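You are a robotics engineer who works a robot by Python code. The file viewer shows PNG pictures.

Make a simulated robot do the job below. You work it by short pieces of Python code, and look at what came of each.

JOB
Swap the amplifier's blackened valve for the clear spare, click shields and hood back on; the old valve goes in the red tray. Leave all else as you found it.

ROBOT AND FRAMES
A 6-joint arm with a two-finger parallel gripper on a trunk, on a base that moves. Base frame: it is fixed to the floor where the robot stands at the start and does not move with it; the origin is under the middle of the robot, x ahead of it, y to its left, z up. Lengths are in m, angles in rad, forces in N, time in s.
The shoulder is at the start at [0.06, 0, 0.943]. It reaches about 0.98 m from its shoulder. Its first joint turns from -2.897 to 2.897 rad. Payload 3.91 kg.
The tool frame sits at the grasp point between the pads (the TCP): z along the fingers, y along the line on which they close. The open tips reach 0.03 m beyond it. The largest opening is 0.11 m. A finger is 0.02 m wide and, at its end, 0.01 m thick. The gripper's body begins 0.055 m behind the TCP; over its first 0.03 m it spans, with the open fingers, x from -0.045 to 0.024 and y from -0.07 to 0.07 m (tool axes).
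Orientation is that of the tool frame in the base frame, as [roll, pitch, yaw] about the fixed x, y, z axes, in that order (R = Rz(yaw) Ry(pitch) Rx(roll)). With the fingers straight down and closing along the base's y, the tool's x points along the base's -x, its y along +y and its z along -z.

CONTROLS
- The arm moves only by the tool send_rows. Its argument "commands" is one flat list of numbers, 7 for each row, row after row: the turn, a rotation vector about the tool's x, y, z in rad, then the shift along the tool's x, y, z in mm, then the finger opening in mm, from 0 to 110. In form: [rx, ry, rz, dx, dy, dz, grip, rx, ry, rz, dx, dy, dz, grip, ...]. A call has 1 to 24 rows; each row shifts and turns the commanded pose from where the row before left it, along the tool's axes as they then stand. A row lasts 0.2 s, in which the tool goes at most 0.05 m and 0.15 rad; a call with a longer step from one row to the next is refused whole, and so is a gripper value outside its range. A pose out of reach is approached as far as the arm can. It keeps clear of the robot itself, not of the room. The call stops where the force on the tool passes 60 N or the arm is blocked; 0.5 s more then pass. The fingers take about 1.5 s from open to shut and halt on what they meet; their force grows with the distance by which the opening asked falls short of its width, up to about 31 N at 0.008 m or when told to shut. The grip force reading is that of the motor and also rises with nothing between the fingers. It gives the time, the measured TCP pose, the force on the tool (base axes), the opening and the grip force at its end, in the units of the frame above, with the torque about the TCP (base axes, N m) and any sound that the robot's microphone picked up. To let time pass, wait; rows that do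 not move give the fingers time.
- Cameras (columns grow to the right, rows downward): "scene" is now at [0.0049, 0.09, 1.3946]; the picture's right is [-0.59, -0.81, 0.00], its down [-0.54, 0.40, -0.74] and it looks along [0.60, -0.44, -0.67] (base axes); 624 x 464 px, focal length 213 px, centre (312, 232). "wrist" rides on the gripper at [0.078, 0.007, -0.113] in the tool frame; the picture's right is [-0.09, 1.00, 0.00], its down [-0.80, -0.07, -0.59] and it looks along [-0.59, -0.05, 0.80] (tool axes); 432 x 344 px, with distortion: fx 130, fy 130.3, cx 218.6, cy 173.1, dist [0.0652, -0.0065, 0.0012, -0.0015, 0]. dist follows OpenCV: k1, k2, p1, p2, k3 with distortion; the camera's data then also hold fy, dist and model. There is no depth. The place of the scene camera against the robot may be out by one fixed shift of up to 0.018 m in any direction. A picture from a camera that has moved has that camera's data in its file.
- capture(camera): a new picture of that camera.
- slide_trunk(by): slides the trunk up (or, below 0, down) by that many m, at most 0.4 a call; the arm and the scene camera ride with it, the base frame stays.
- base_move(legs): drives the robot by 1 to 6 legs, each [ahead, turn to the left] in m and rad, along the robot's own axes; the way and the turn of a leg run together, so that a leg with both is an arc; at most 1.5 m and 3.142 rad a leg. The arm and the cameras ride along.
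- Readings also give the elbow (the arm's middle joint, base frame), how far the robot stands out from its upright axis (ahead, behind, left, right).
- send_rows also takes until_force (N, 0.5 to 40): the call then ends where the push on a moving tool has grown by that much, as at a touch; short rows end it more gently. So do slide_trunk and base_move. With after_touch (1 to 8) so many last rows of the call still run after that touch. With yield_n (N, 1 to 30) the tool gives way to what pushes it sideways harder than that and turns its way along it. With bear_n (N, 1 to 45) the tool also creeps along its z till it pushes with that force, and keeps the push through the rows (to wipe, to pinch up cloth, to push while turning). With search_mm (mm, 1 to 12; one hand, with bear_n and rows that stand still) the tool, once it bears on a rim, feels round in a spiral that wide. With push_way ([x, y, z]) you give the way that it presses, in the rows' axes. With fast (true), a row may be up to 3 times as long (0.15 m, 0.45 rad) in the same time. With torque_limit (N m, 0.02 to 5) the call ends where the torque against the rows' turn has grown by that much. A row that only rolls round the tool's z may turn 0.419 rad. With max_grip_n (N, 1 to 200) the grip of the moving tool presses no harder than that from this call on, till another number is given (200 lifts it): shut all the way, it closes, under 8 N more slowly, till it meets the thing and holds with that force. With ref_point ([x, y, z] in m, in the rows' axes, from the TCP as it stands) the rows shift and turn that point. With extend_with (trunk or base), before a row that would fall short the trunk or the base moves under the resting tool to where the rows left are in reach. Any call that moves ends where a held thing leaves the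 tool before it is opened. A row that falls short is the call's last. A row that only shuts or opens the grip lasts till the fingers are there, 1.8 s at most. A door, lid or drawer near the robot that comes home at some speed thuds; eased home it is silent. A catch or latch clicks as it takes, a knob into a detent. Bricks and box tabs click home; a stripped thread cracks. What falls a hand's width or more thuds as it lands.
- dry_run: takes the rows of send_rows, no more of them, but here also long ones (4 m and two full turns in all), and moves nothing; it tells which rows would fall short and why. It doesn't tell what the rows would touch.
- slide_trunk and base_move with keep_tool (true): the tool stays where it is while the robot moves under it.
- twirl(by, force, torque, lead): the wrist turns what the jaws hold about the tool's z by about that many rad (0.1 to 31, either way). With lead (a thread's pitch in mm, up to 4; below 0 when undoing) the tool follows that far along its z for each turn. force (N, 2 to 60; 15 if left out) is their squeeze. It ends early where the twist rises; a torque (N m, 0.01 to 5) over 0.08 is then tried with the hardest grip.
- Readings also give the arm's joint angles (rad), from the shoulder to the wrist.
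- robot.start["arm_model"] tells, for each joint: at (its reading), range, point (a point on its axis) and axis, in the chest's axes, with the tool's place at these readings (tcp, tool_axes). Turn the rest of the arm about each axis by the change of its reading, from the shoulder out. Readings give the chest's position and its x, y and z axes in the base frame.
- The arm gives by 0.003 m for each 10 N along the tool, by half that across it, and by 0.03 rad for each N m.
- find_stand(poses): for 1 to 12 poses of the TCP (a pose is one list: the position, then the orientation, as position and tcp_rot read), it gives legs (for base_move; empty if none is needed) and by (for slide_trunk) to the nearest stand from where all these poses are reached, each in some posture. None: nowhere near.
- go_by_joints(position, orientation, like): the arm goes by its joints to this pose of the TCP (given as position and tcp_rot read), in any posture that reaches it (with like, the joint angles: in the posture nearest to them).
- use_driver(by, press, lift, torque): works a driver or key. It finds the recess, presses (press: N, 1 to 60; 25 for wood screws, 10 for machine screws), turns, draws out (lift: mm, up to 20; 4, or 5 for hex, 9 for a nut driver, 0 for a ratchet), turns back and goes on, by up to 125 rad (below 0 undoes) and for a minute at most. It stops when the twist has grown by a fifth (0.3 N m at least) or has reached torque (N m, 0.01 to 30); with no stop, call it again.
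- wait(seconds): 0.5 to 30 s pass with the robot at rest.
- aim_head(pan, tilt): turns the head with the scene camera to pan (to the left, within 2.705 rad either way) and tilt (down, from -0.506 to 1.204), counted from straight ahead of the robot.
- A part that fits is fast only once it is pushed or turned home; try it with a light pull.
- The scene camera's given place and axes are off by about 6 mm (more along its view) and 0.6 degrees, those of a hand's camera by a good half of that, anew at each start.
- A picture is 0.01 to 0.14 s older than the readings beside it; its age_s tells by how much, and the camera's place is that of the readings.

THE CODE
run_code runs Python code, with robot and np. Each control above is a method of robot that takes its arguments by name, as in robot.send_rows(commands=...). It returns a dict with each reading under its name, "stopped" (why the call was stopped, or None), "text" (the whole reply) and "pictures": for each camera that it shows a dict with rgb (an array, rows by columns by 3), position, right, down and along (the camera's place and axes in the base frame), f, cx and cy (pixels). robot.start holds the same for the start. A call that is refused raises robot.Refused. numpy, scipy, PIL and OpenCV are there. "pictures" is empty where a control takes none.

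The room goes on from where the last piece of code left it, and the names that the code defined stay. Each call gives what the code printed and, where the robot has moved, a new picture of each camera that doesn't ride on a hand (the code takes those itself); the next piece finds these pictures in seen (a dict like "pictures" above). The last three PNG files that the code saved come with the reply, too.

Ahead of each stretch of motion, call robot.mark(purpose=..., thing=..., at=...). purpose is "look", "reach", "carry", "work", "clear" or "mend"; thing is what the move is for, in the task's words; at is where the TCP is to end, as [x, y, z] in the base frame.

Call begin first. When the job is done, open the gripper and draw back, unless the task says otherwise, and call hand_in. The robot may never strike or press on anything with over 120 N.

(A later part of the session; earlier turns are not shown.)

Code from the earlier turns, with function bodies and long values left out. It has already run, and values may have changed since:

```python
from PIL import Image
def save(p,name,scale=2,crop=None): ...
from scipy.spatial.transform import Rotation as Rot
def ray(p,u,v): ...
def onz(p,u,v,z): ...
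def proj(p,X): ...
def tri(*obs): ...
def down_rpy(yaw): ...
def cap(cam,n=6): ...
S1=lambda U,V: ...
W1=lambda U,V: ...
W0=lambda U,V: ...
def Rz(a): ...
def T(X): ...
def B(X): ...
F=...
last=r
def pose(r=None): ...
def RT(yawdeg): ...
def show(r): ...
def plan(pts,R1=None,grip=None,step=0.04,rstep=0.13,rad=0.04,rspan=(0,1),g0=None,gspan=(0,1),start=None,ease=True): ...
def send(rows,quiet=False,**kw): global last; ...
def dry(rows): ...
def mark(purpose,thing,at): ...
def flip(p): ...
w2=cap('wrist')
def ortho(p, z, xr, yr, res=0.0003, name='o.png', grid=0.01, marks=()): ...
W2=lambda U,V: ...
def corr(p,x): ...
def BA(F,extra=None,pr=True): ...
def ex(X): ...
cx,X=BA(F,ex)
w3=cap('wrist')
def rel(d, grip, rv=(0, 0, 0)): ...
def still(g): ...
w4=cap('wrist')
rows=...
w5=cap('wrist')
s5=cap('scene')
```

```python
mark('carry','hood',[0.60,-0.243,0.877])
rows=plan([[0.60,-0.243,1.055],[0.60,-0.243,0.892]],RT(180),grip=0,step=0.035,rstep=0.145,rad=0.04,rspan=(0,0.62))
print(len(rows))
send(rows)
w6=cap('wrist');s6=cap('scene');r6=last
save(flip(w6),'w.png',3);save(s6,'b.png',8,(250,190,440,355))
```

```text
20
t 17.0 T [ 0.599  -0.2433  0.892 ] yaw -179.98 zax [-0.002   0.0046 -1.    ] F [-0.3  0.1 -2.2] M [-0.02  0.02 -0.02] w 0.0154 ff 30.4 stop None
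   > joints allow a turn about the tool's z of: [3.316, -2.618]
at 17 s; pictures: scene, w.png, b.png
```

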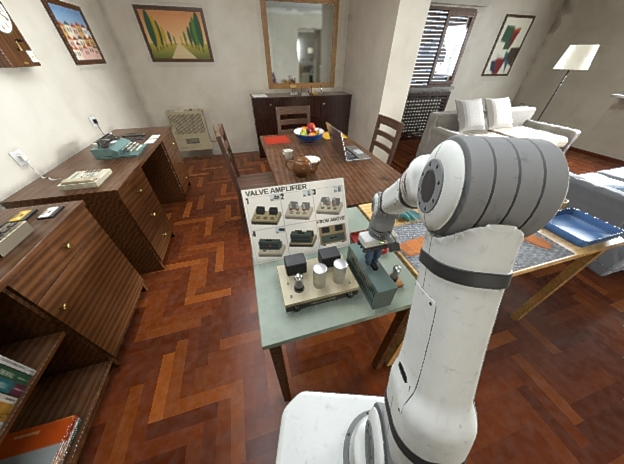

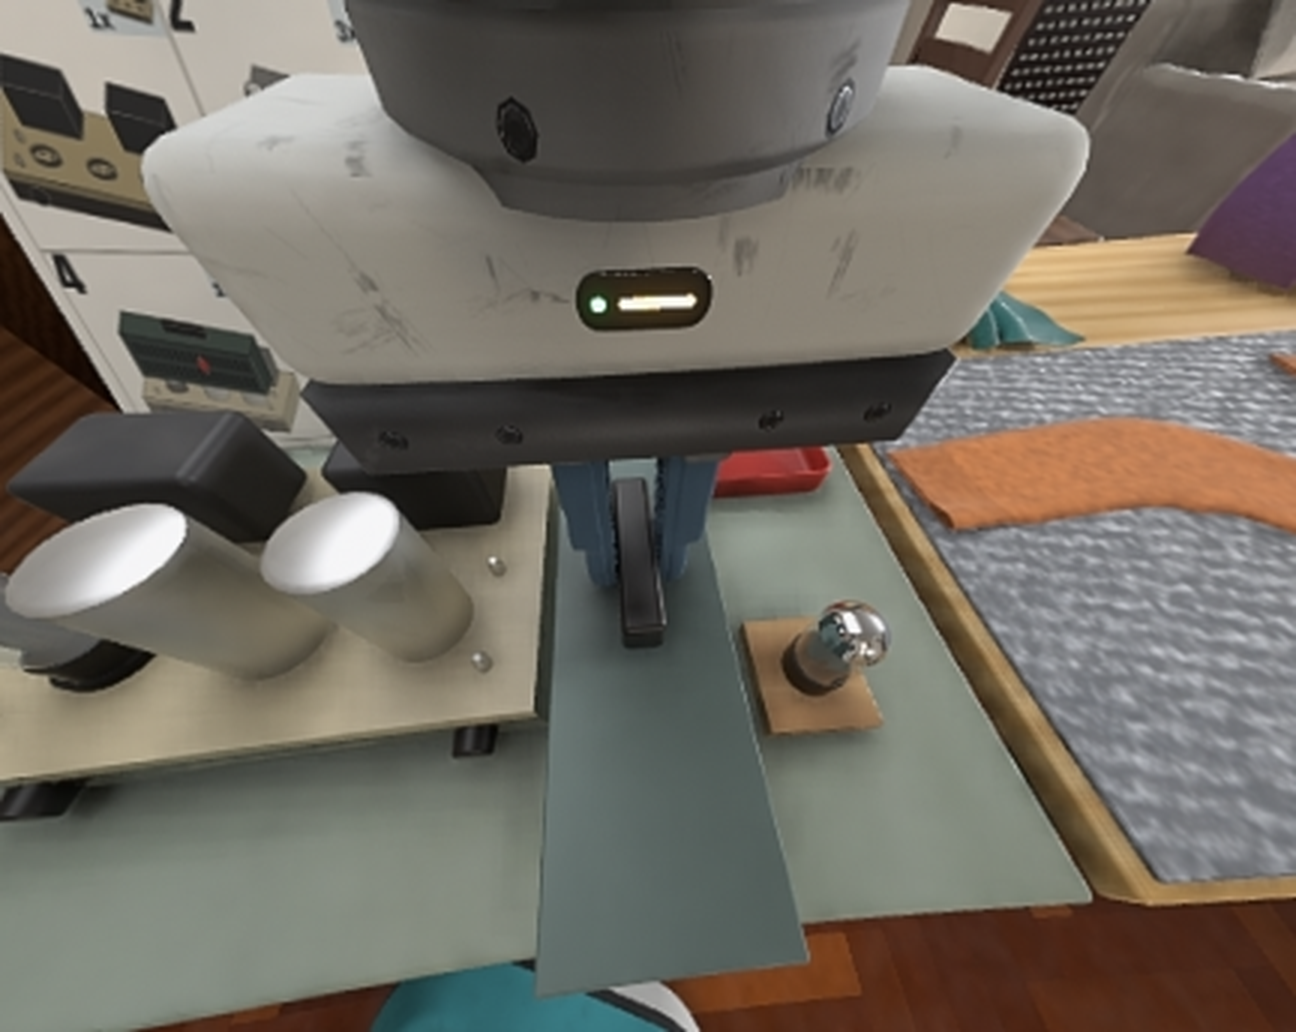

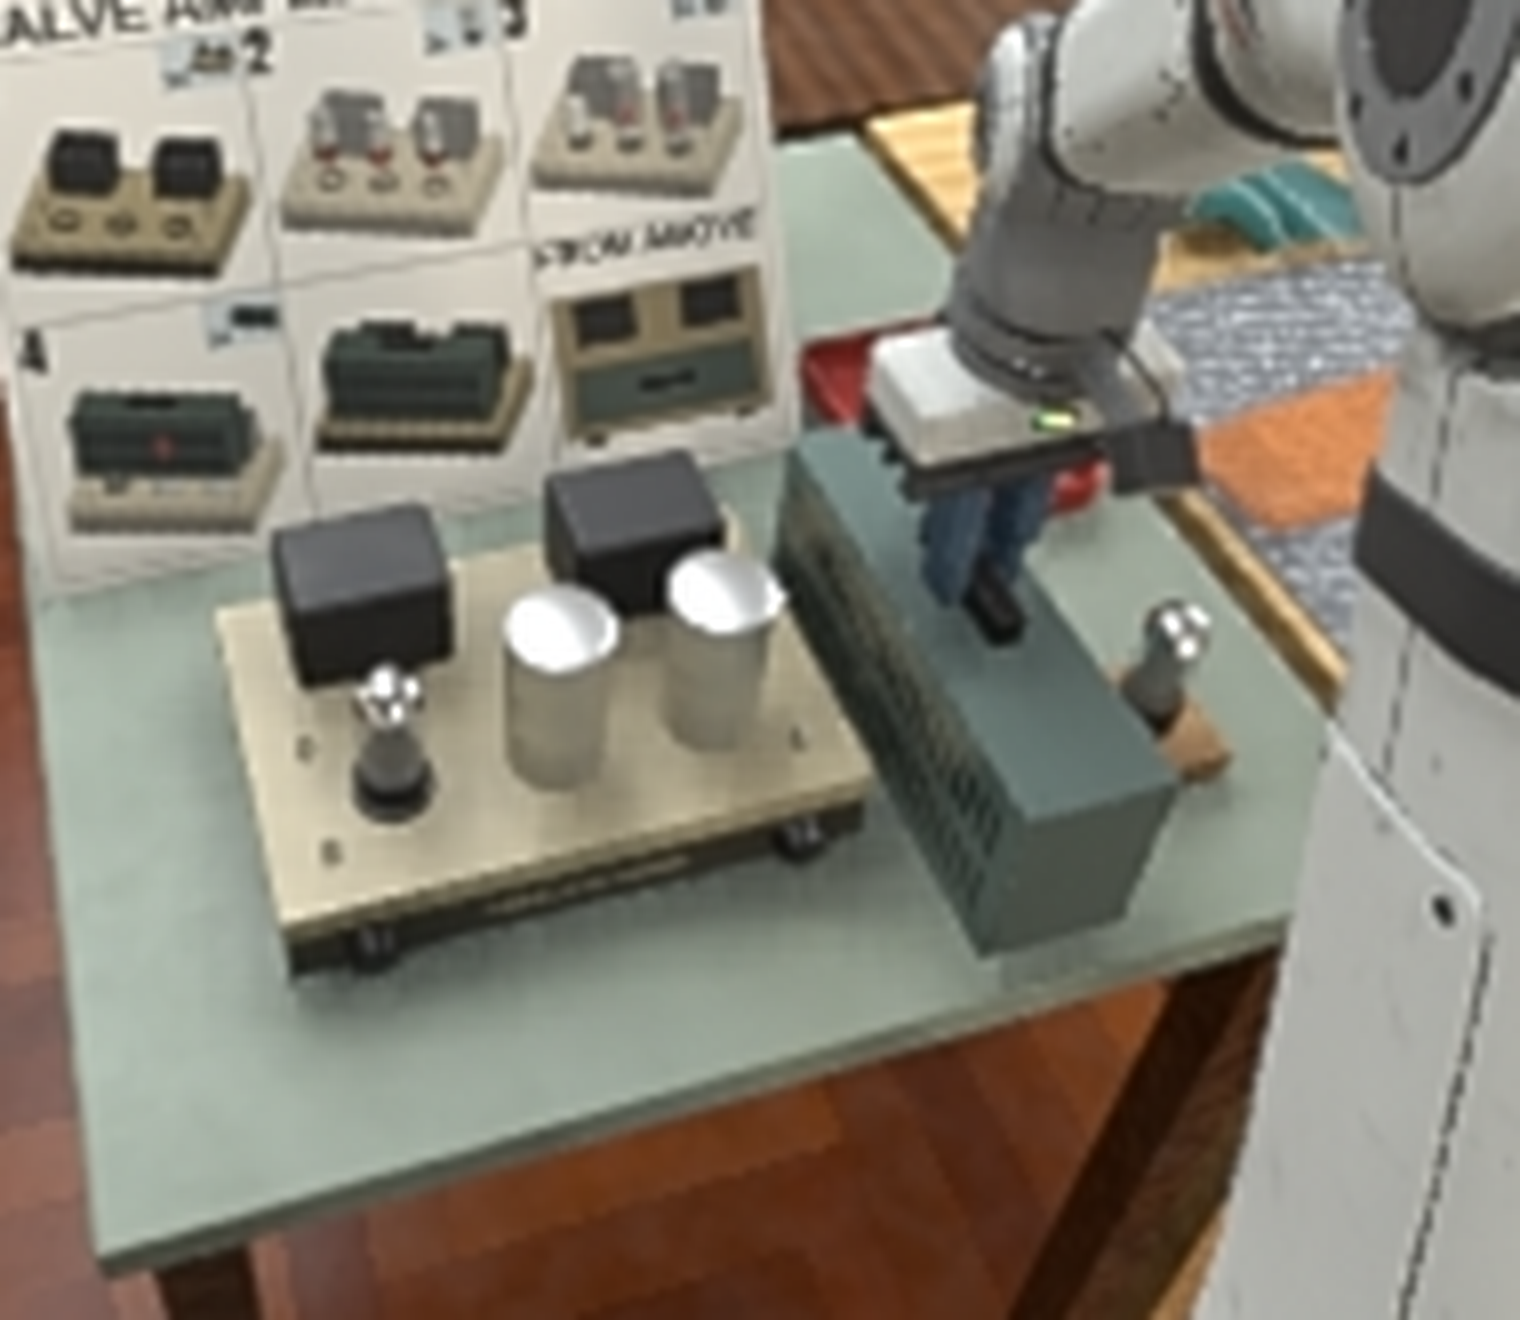

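```python
send([rel([0,0,-4],0)]*2+[rel([0,0,-2],0)]*8,until_force=3)
w7=cap('wrist');r7=last;hood_park=pose()
save(flip(w7),'a.png',6,(0,120,220,290))
save(flip(w7),'b.png',10,(230,180,330,260))
save(w2,'c.png',3)
```

```text
t 18.6 T [ 0.5996 -0.2413  0.8821] yaw 179.97 zax [ 0.002   0.0016 -1.    ] F [ 0.3 -0.6 -1. ] M [-0.03 -0.07  0.02] w 0.0154 ff 31.1 stop stopped in row 5: the force on the tool changed by as much as was asked; the commanded pose now lies on the row's line, as far along as the tool got
   > joints allow a turn about the tool's z of: [3.316, -2.618]
   > stopped in row 5: the force on the tool changed by as much as was asked; the commanded pose now lies on the row's line, as far along as the tool got
at 19 s; pictures: scene, a.png, b.png, c.png
```

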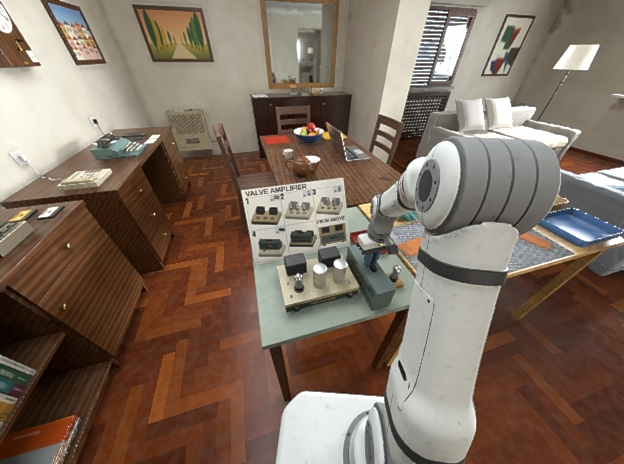

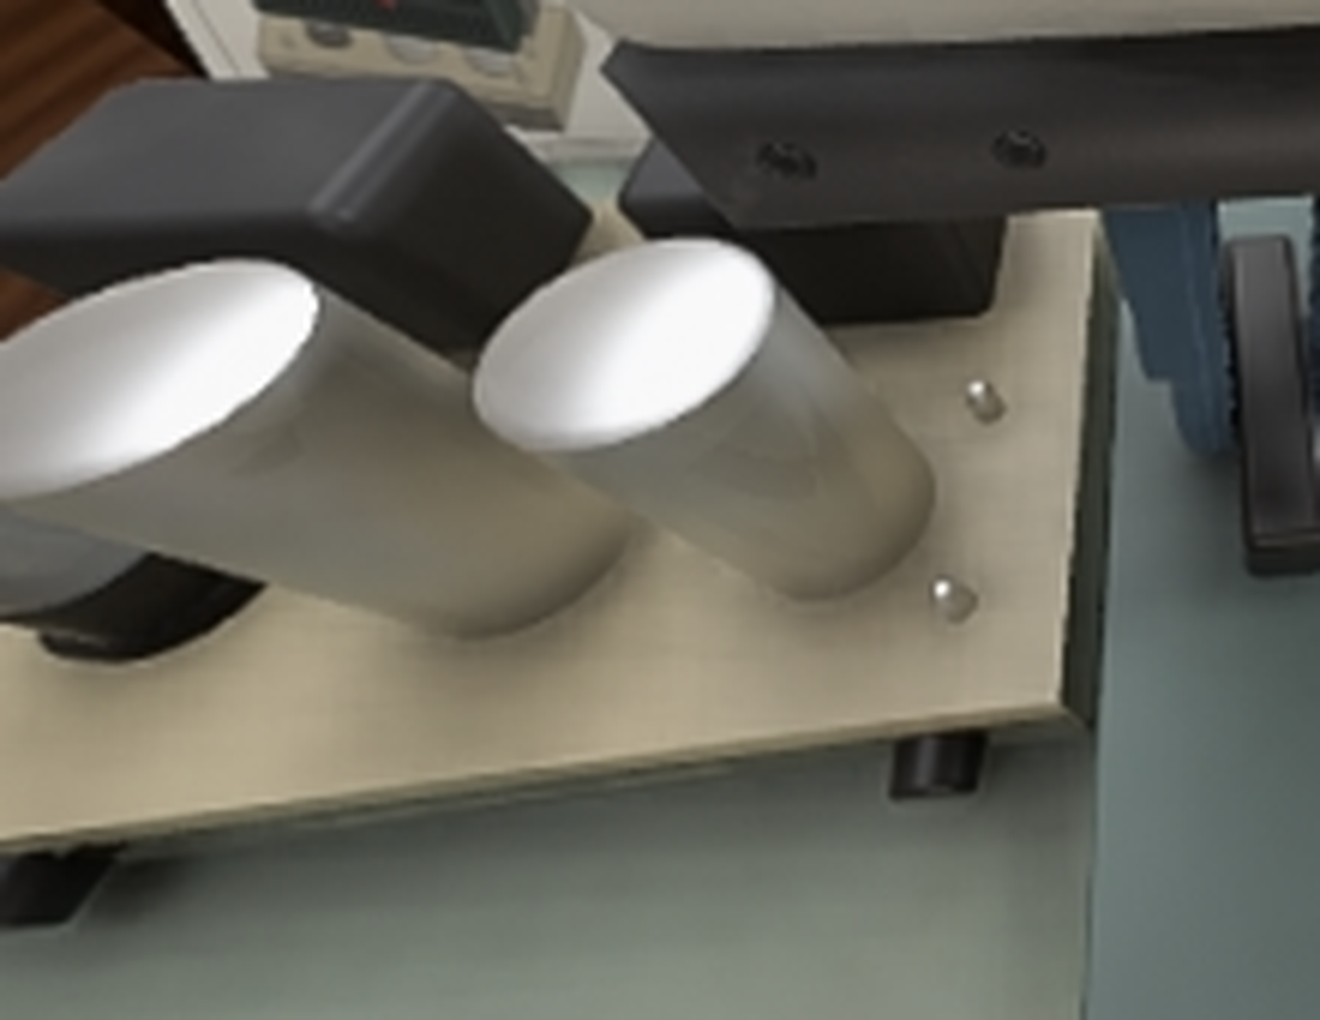

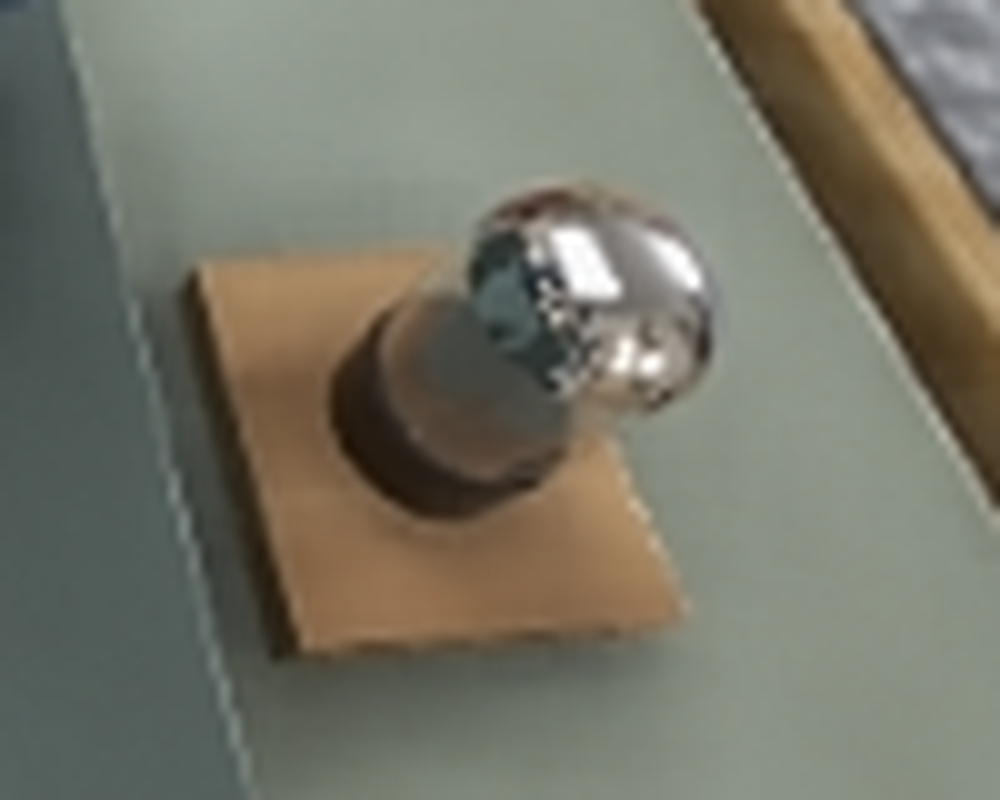

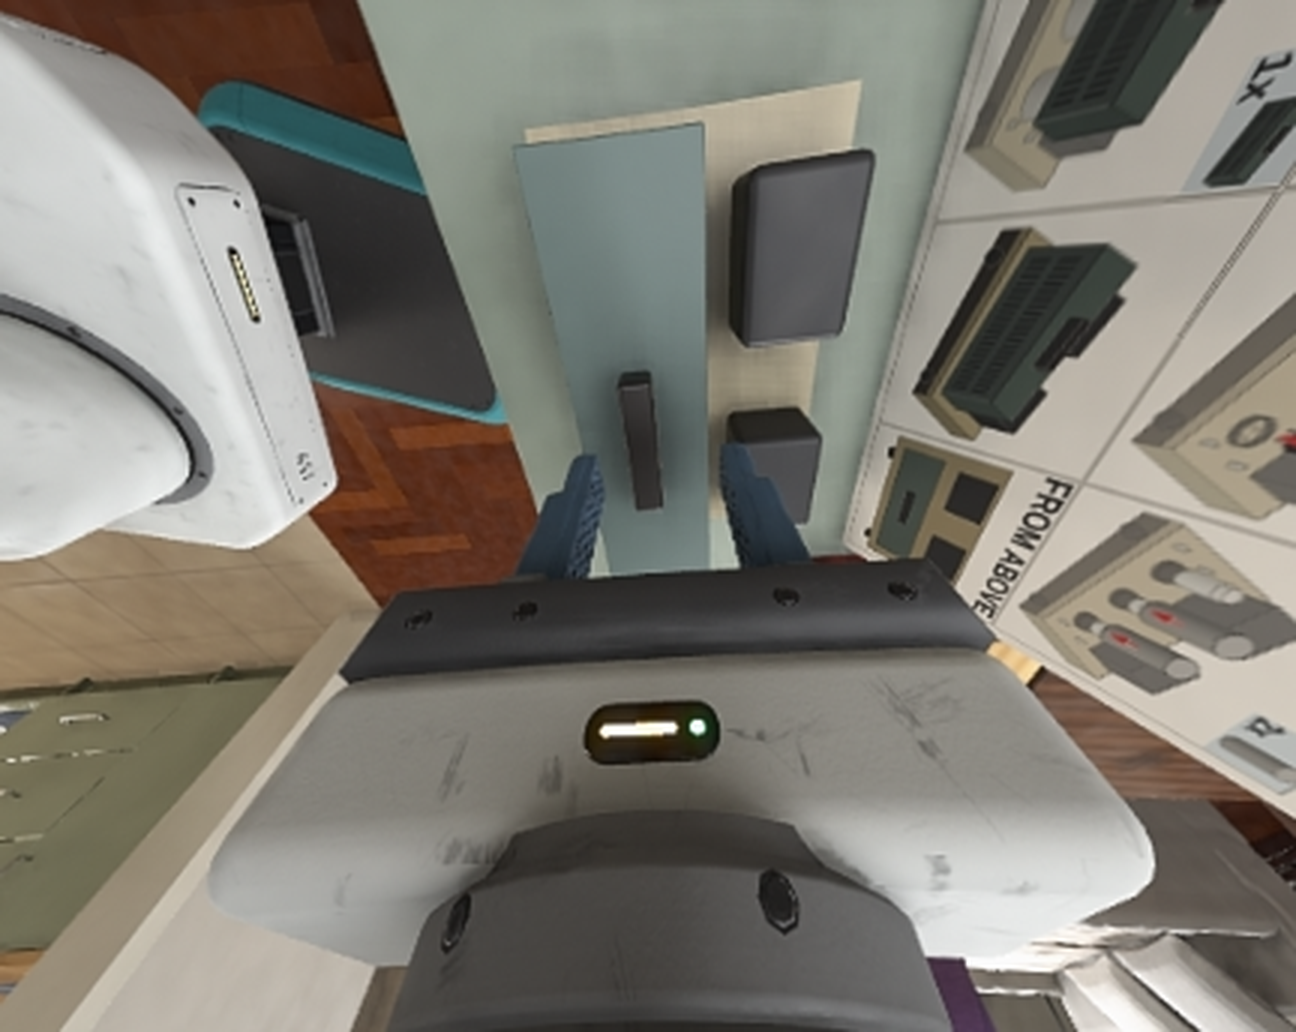

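```python
def PX(p,scale,x0=0,y0=0,fl=False):
    def f(U,V):
        u,v=x0+U/scale,y0+V/scale
        if 'dist' not in p: return (p,u,v)
        if fl: u,v=432-u,344-v
        return (p,u-.5,v-.5)
    return f
W7=PX(w7,6,0,120,True);W7b=PX(w7,10,230,180,True);W6=PX(w6,3,0,0,True);W3=PX(w3,3);S6=PX(s6,8,250,190)
F['chFR']+=[W7(1058,703),W6(533,711)]
F['stBL']+=[W7b(195,262),W6(745,622)];F['stFL']+=[W7b(303,652),W6(772,733)];F['stFR']+=[W7b(692,620),W6(883,725)]
F['tabFR']+=[W6(1093,902)]
F['hoodTFL']+=[W3(473,60)];F['hoodTBL']+=[W3(754,23)]
F['chBL']+=[W3(938,4),PX(w4,3)(942,9),PX(w5,3)(830,89)]
F['shR']=[S6(722,592),W7(630,340),W6(331,541)]
F['shM']=[S6(561,629),W6(101,560)]
def ex2(X): return np.r_[ex(X),(X['hoodTFL'][2]-0.8985)/0.002]
cx0,X=BA(F,ex,pr=False);print(cx0,X['hoodTFL'],X['chFR'],X['tabFR'])
cx,X=BA(F,ex2)
a=ortho(corr(w7,cx),X['shR'][2],(0.57,0.65),(-0.17,-0.02),0.00015,None)
b=ortho(corr(w6,cx),X['shR'][2],(0.57,0.65),(-0.17,-0.02),0.00015,None)
Image.fromarray(np.vstack([a,b])).save('a.png')
```

```text
[ 0.0002 -0.002  -0.0022 -0.0049 -0.0001 -0.0073  0.0046  0.0003 -0.0147
  0.0117  0.     -0.0131  0.0004 -0.0004 -0.0014] [0.5743 0.0518 0.8929] [ 0.559  -0.1883  0.7958] [ 0.4763 -0.4394  0.7432]
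x [ 0.0001  0.0002 -0.0051 -0.0052  0.0001 -0.0074  0.005  -0.0024 -0.0171
  0.0121 -0.0003 -0.0131  0.0003 -0.0004 -0.0014] 
sd [0.0008 0.0013 0.0018 0.0022 0.0015 0.002  0.0034 0.0039 0.0025 0.005
 0.004  0.0026 0.0012 0.0011 0.0017]
hoodTFL [0.5743 0.0516 0.897 ] [0.0008 0.0009 0.0019] [0.4, 0.4, 0.9, 0.4, 0.5]
hoodTFR [ 0.5769 -0.1702  0.8972] [0.0009 0.0008 0.0019] [0.2, 0.4]
hoodTBR [ 0.645  -0.1709  0.8971] [0.0015 0.001  0.0019] [0.3, 0.3]
hoodBFL [0.5744 0.0517 0.7997] [0.0008 0.0009 0.0021] [0.7, 0.3, 0.2]
hoodBFR [ 0.5769 -0.1705  0.7998] [0.0009 0.0008 0.0021] [0.4, 0.3, 0.9]
chFL [0.5565 0.0695 0.7992] [0.0009 0.001  0.0021] [0.1, 0.5, 0.4, 0.5, 2.1]
chFR [ 0.559  -0.1884  0.7997] [0.0007 0.0007 0.0021] [0.4, 0.6, 0.6, 0.3, 0.2]
tabFL [0.4747 0.157  0.747 ] [0.0015 0.0014 0.0025] [0.2, 0.2, 0.3]
tabFR [ 0.4765 -0.4394  0.747 ] [0.0011 0.0015 0.0025] [0.2, 0.5, 0.4, 0.1]
stBL [ 0.6065 -0.311   0.7645] [0.0011 0.0009 0.0025] [0.2, 0.4, 0.3, 0.3, 0.2]
stFL [ 0.5454 -0.3107  0.7644] [0.0009 0.0009 0.0025] [0.2, 0.7, 1.2, 0.6, 0.4]
stFR [ 0.5461 -0.3712  0.7646] [0.001  0.0011 0.0025] [0.1, 0.5, 0.5, 0.8, 0.3]
spTop [ 0.574  -0.3408  0.8323] [0.0019 0.0014 0.003 ] [0.5, 0.4, 0.2]
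hanL [ 0.608  -0.0255  0.9183] [0.0008 0.0011 0.0021] [0.6, 1.1, 1.5]
hanR [ 0.6084 -0.0952  0.9173] [0.0008 0.0012 0.0022] [1.0, 2.2, 0.6]
hoodTBL [0.6417 0.0519 0.8969] [0.0008 0.0009 0.0019] [0.2, 1.1, 0.4]
chBL [0.7264 0.0698 0.7996] [0.001  0.0008 0.0021] [0.2, 1.1, 0.6, 0.9, 0.2, 0.2]
shR [ 0.6068 -0.1293  0.8837] [0.001  0.0012 0.0023] [0.1, 0.1, 0.1]
shM [ 0.6052 -0.059   0.8836] [0.0008 0.0014 0.0021] [0.0, 0.0]
at 19 s; pictures: a.png
```

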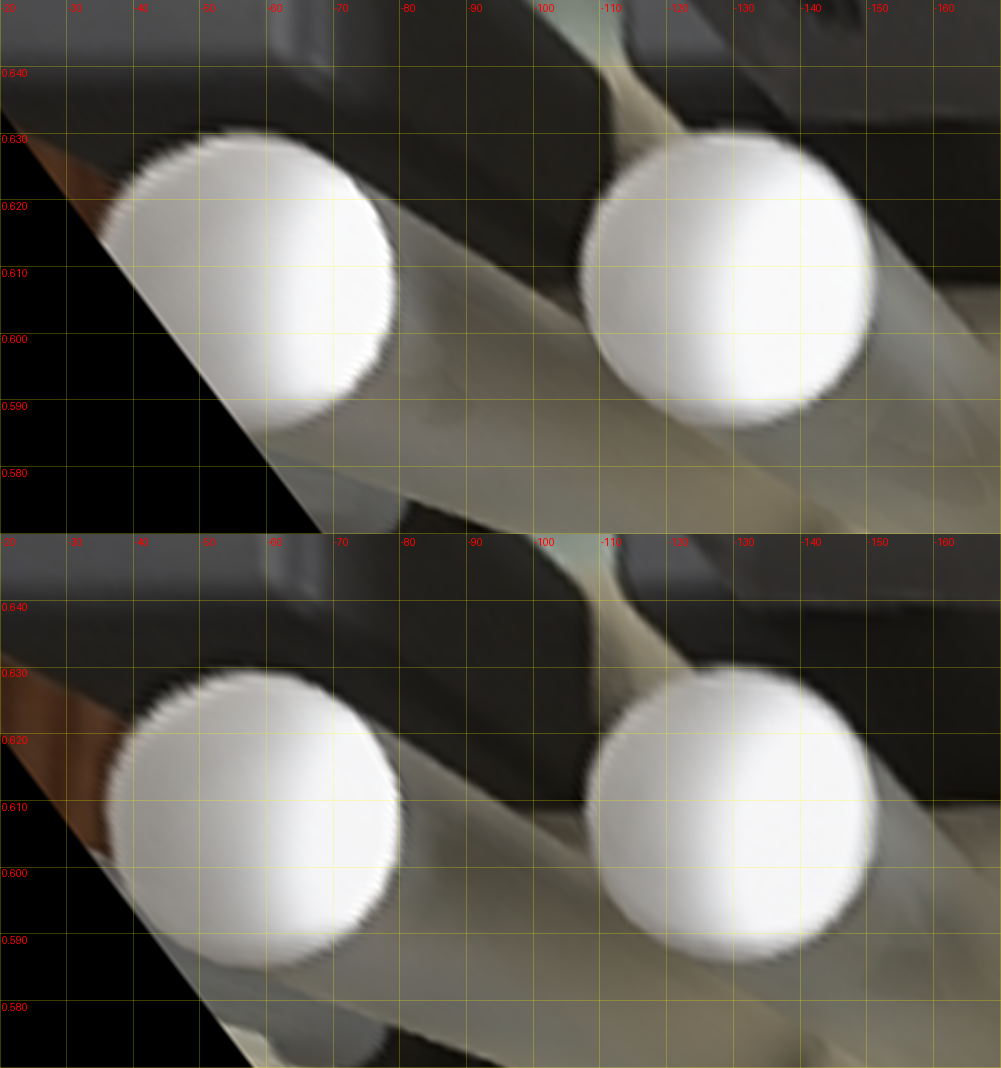

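```python
C=[pose(r6)[0]+[0,0,-0.010],Rot.from_rotvec(B([0.003,0.001,0]))*RT(180)]
print(T(C[1].apply([0,0,1])))
def send(rows,quiet=False,**kw):
    global last
    assert len(rows)<=24,len(rows)
    last=robot.send_rows(commands=[float(x) for row in rows for x in row],**kw)
    p0=C[0].copy()
    for row in rows:
        C[0]=C[0]+C[1].apply(np.array(row[3:6])/1000);C[1]=C[1]*Rot.from_rotvec(row[:3])
    if last['stopped'] or 'bear_n' in kw or 'yield_n' in kw:
        d=C[0]-p0
        if 'until_force' in kw and np.linalg.norm(d)>1e-5:
            d/=np.linalg.norm(d);C[0]=p0+d*((pose()[0]-p0)@d)
        else: C[0]=pose()[0]
    if not quiet: show(last);print('   cmd',T(C[0]),'err mm',np.round(T(pose()[0]-C[0])*1000,1))
    return last
def rel(d,grip,rv=(0,0,0)):
    R=C[1];return list(R.inv().apply(B(rv)))+list(R.inv().apply(B(d)))+[grip]
def pl(*a,**k): return plan(*a,start=(C[0],C[1]),**k)
hood_parkC=T(C[0])
mark('clear','hood',[0.599,-0.243,0.92])
send([still(40)])
w8=cap('wrist');r8=last
mark('reach','right shield',[0.608,-0.1295,0.878])
send(pl([[0.599,-0.243,0.945],[0.608,-0.1295,0.945],[0.608,-0.1295,0.928]],RT(135),grip=64,g0=40,gspan=(0.2,0.8),rspan=(0.2,0.95),step=0.03,rad=0.03))
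w9=cap('wrist');r9=last
save(flip(w9),'w.png',3)
ortho(corr(w9,cx),0.884,(0.54,0.66),(-0.19,-0.02),0.00015,'a.png',marks=[(0.608,-0.1295,0.022),(0.6075,-0.0595,0.022)]);
```

```text
[-0.001  0.003 -1.   ]
t 19.3 T [ 0.5999 -0.2414  0.8819] yaw 179.97 zax [ 0.002   0.0016 -1.    ] F [-0.1  0.2 -0.7] M [-0.04  0.02 -0.01] w 0.0406 ff 0.1 stop None
   > mean force: [-0.1, 0.08, -0.34]
   > joints allow a turn about the tool's z of: [3.316, -2.618]
   cmd [ 0.599  -0.2433  0.882 ] err mm [ 0.8  2.  -0.1]
t 22.0 T [ 0.6091 -0.1276  0.9259] yaw 134.87 zax [ 0.0047 -0.0024 -1.    ] F [ 0.7 -0.2  0.5] M [-0.03 -0.   -0.01] w 0.0634 ff 0.1 stop None
   > joints allow a turn about the tool's z of: [2.269, -3.491]
   cmd [ 0.608  -0.1295  0.928 ] err mm [ 1.1  1.9 -2.1]
at 22 s; pictures: scene, w.png, a.png
```

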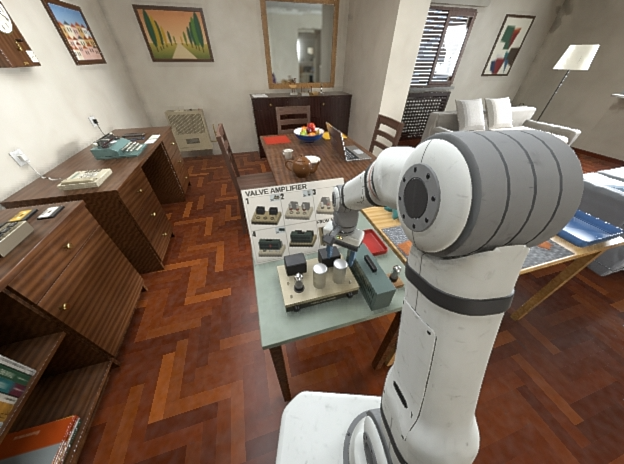

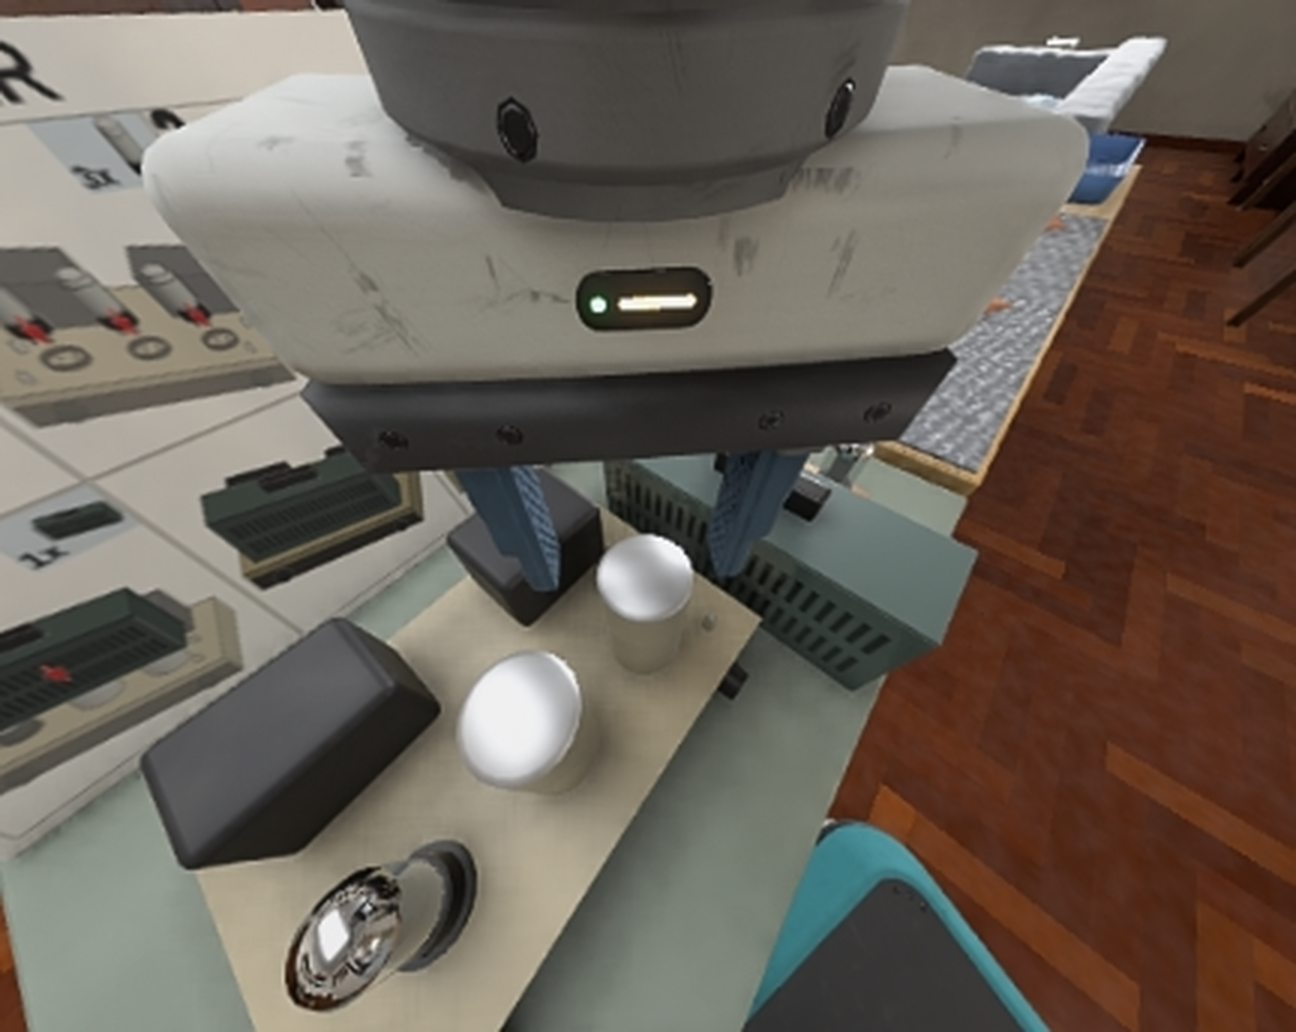

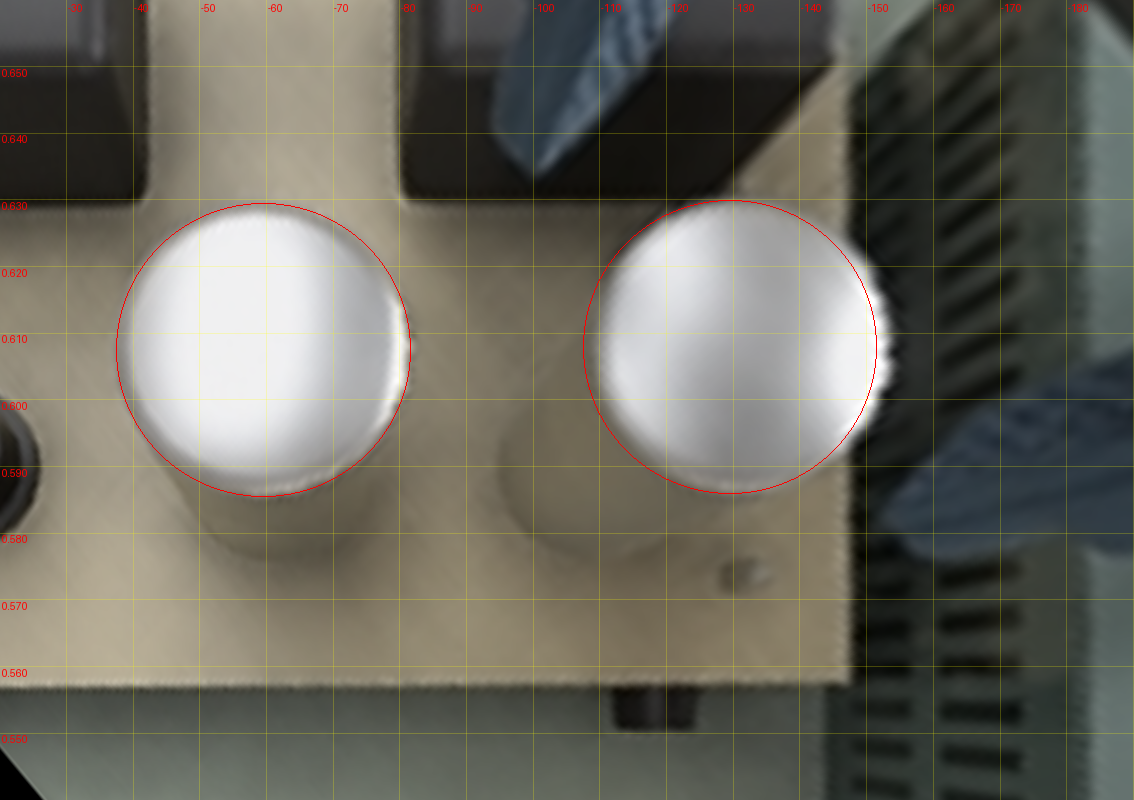

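```python
def rebase(g=0.7,gr=0.6):
    p,R=pose();C[0]=C[0]+g*(p-C[0]);C[1]=C[1]*Rot.from_rotvec(gr*(C[1].inv()*R).as_rotvec())
rebase(0.7,0.7)
send(pl([[0.6075,-0.130,0.905],[0.6075,-0.130,0.879]],RT(135),grip=56,g0=64,gspan=(0.3,1),step=0.016))
w10=cap('wrist');r10=last
save(flip(w10),'w.png',8,(140,140,300,270))
ortho(corr(w10,cx),0.885,(0.56,0.66),(-0.19,-0.02),0.00015,'a.png',marks=[(0.6075,-0.13,0.022),(0.6075,-0.06,0.022)]);
```

```text
t 23.0 T [ 0.6076 -0.1309  0.8783] yaw 135.05 zax [-0.0004 -0.0004 -1.    ] F [ 0.2 -0.8  0.4] M [0.03 0.01 0.01] w 0.0554 ff 0.0 stop None
   > joints allow a turn about the tool's z of: [2.269, -3.491]
   cmd [ 0.6075 -0.13    0.879 ] err mm [ 0.1 -0.9 -0.7]
at 23 s; pictures: scene, w.png, a.png
```

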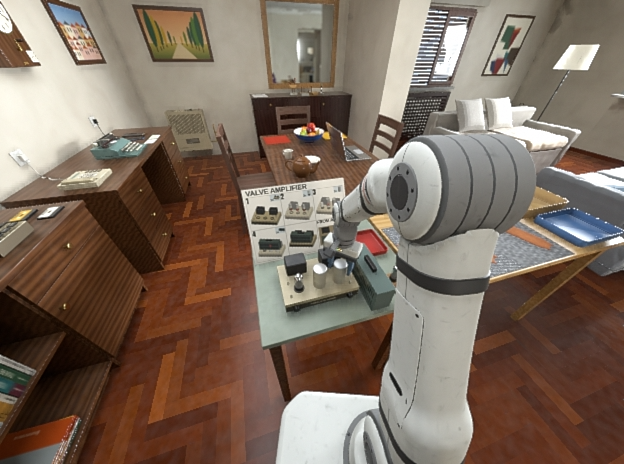

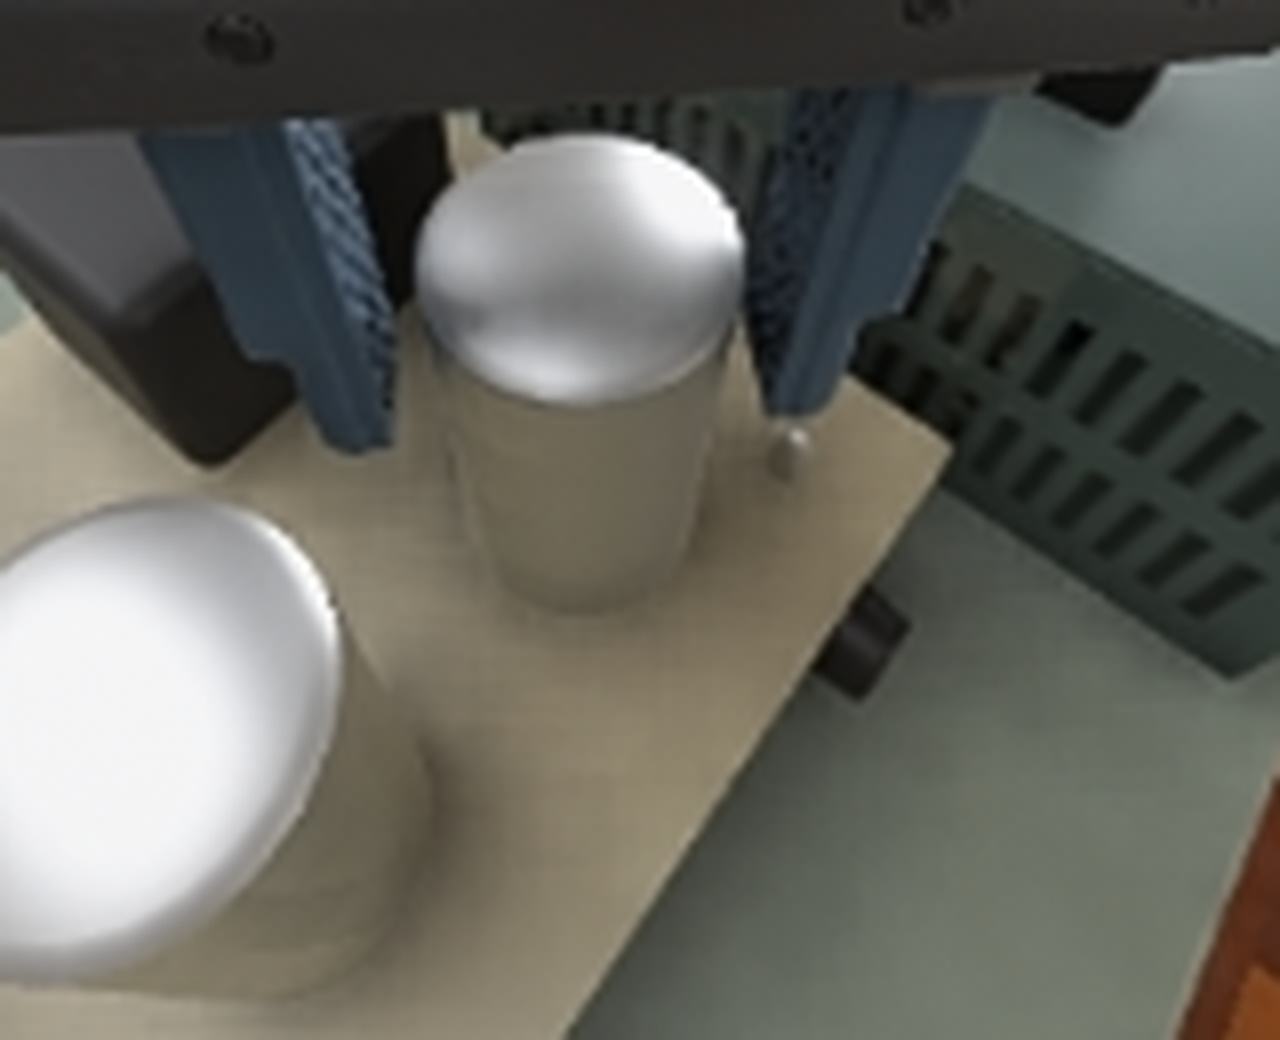

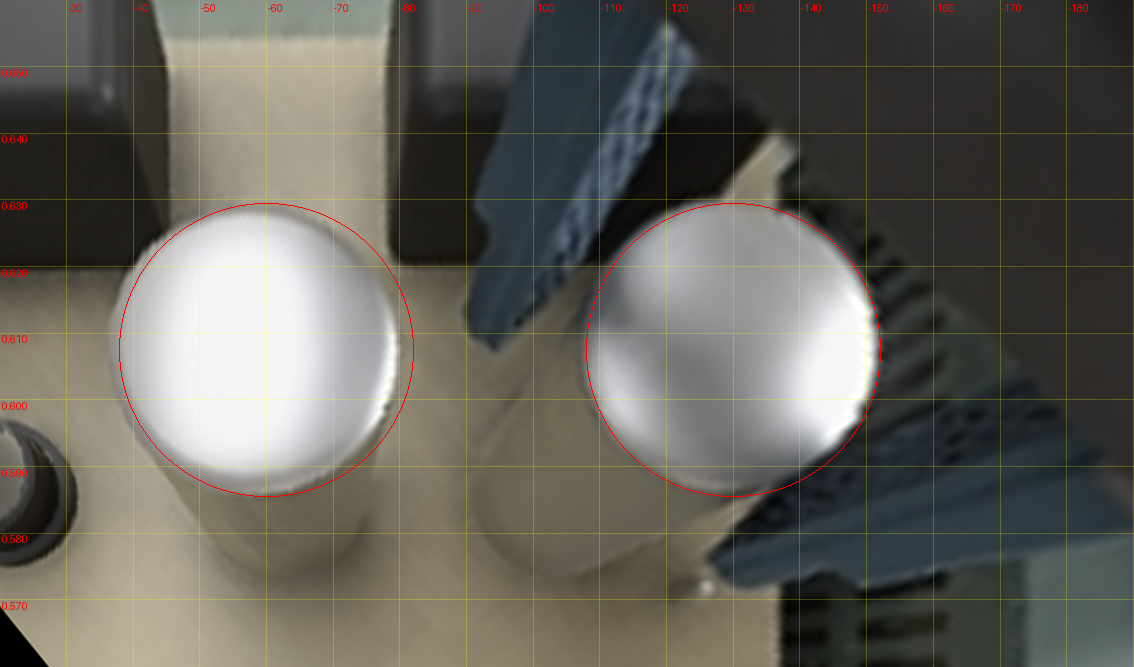

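```python
send([still(0)])
shR_pose=pose();shR_C=T(C[0]);w11=cap('wrist');r11=last
mark('work','right shield',[0.6075,-0.13,0.972])
send([rel([0,0,d],0) for d in (2,3,4,6,10,16,16,16,13,7)])
w12=cap('wrist');s12=cap('scene');r12=last
Image.fromarray(np.hstack([flip(w11)[140:290,140:300],flip(w12)[140:290,140:300]])).resize((1600,750),Image.LANCZOS).save('w.png')
save(s12,'b.png',10,(265,225,405,325))
```

```text
t 24.2 T [ 0.6075 -0.1312  0.8782] yaw 135.05 zax [ 0.0011  0.0011 -1.    ] F [-1.8 -1.5 -0.2] M [ 0.05 -0.07  0.01] w 0.0426 ff 30.7 stop None
   > mean force: [-0.32, -0.28, -0.06]
   > joints allow a turn about the tool's z of: [2.269, -3.491]
   cmd [ 0.6075 -0.13    0.879 ] err mm [-0.  -1.2 -0.8]
t 26.6 T [ 0.6101 -0.1301  0.9734] yaw 135.05 zax [-0.0004 -0.0004 -1.    ] F [ 0.3 -0.2 -0.5] M [-0.    0.01 -0.01] w 0.0426 ff 31.1 stop None
   > joints allow a turn about the tool's z of: [2.269, -3.491]
   > heard: pop
   cmd [ 0.6075 -0.13    0.972 ] err mm [ 2.6 -0.1  1.4]
at 27 s; pictures: scene, w.png, b.png
```

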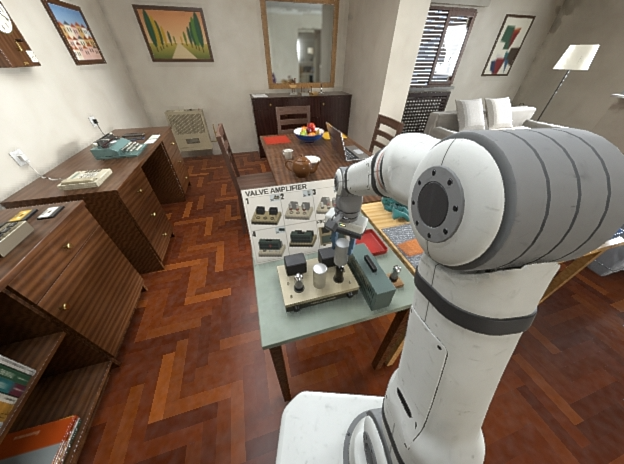

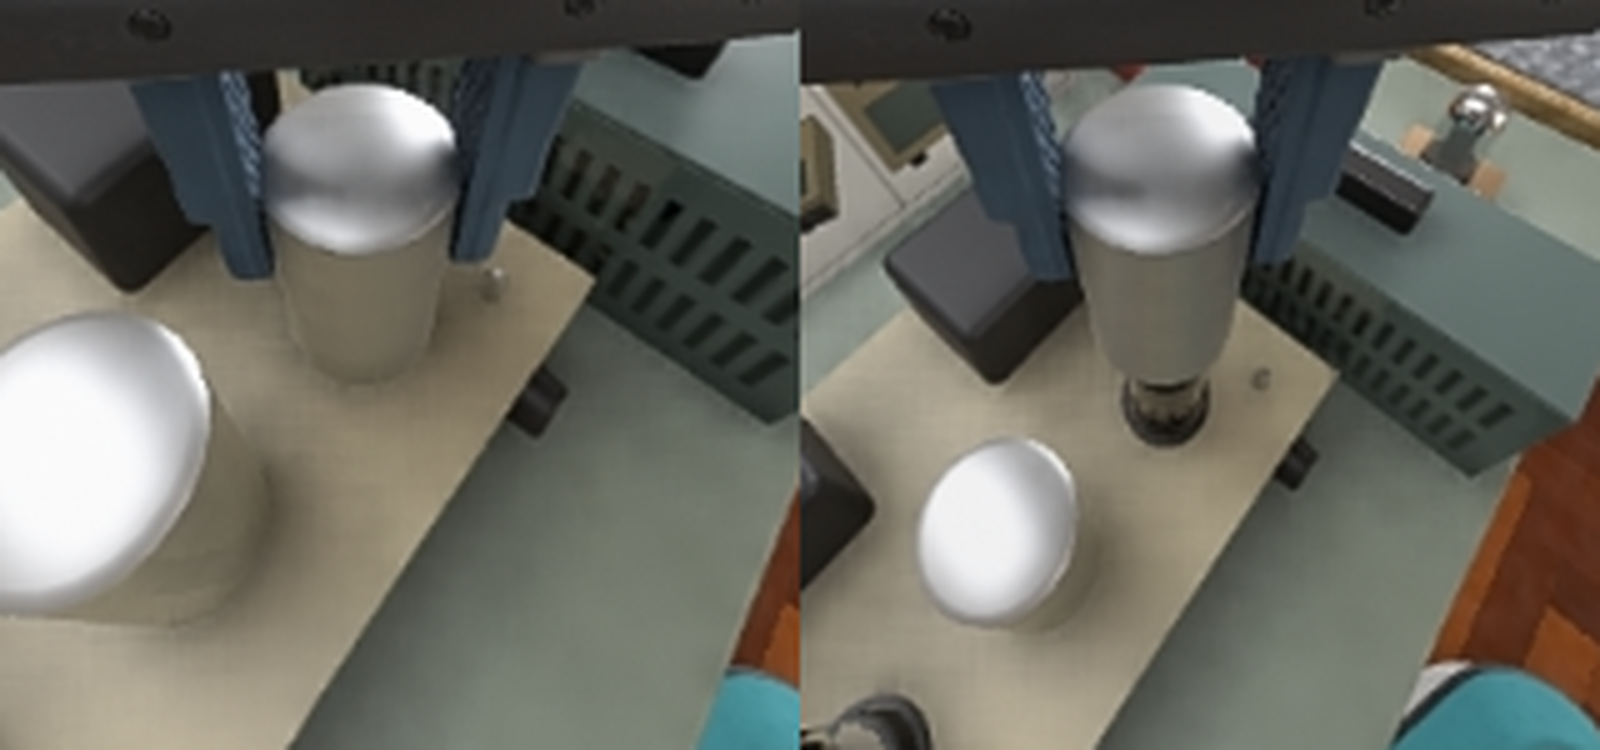

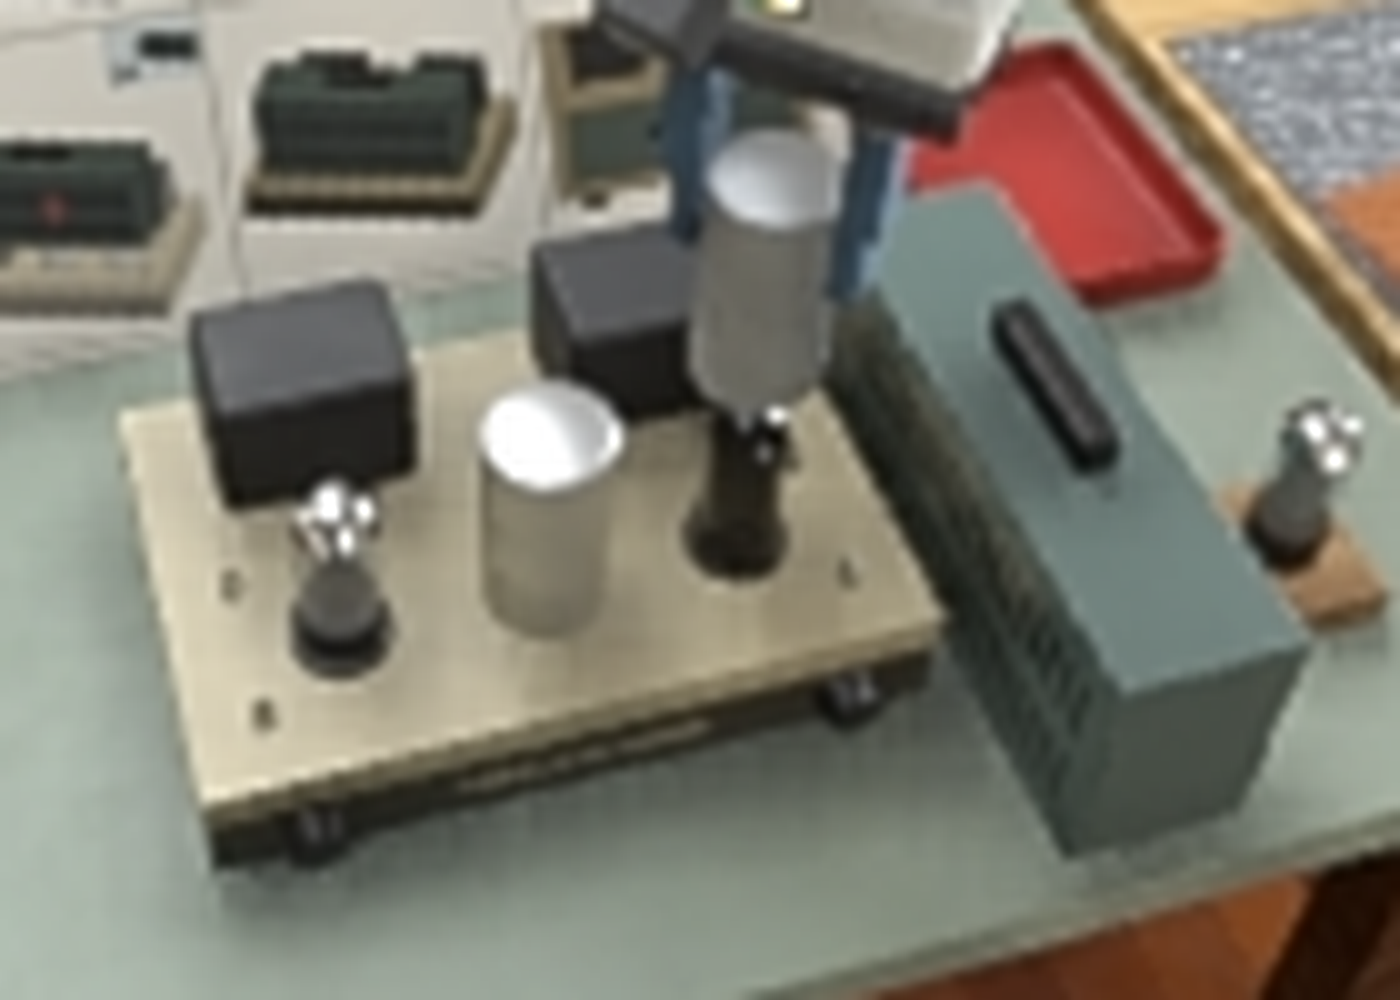

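```python
mark('carry','right shield',[0.516,-0.10,0.829])
rows=pl([[0.516,-0.10,0.978],[0.516,-0.10,0.838]],RT(180),grip=0,step=0.03,rad=0.04,rspan=(0.05,0.6))
dry(rows)
send(rows)
w13=cap('wrist');r13=last
send([rel([0,0,-3],0)]+[rel([0,0,-2],0)]*6,until_force=2.5)
w14=cap('wrist');s14=cap('scene');r14=last;sh_park=pose()
save(flip(w14),'w.png',3)
save(flip(w13),'a.png',8,(160,130,330,260))
save(s14,'b.png',10,(265,225,405,345))
```

```text
13 every row is in reach
t 29.5 T [ 0.5155 -0.0987  0.839 ] yaw 179.85 zax [-0.001  -0.0026 -1.    ] F [ 0.6  0.3 -0.5] M [ 0.01  0.04 -0.01] w 0.0426 ff 30.7 stop None
   > joints allow a turn about the tool's z of: [3.142, -2.793]
   cmd [ 0.516 -0.1    0.838] err mm [-0.5  1.3  1. ]
t 31.3 T [ 0.5157 -0.102   0.8289] yaw 179.85 zax [-0.001  -0.0006 -1.    ] F [ 0.2 -0.4  1.1] M [ 0.05  0.03 -0.01] w 0.0426 ff 30.3 stop stopped in row 7: the force on the tool changed by as much as was asked; the commanded pose now lies on the row's line, as far along as the tool got
   > joints allow a turn about the tool's z of: [3.142, -2.793]
   > stopped in row 7: the force on the tool changed by as much as was asked; the commanded pose now lies on the row's line, as far along as the tool got
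   cmd [ 0.516  -0.1     0.8289] err mm [-0.3 -2.   0. ]
at 31 s; pictures: scene, w.png, a.png, b.png
```

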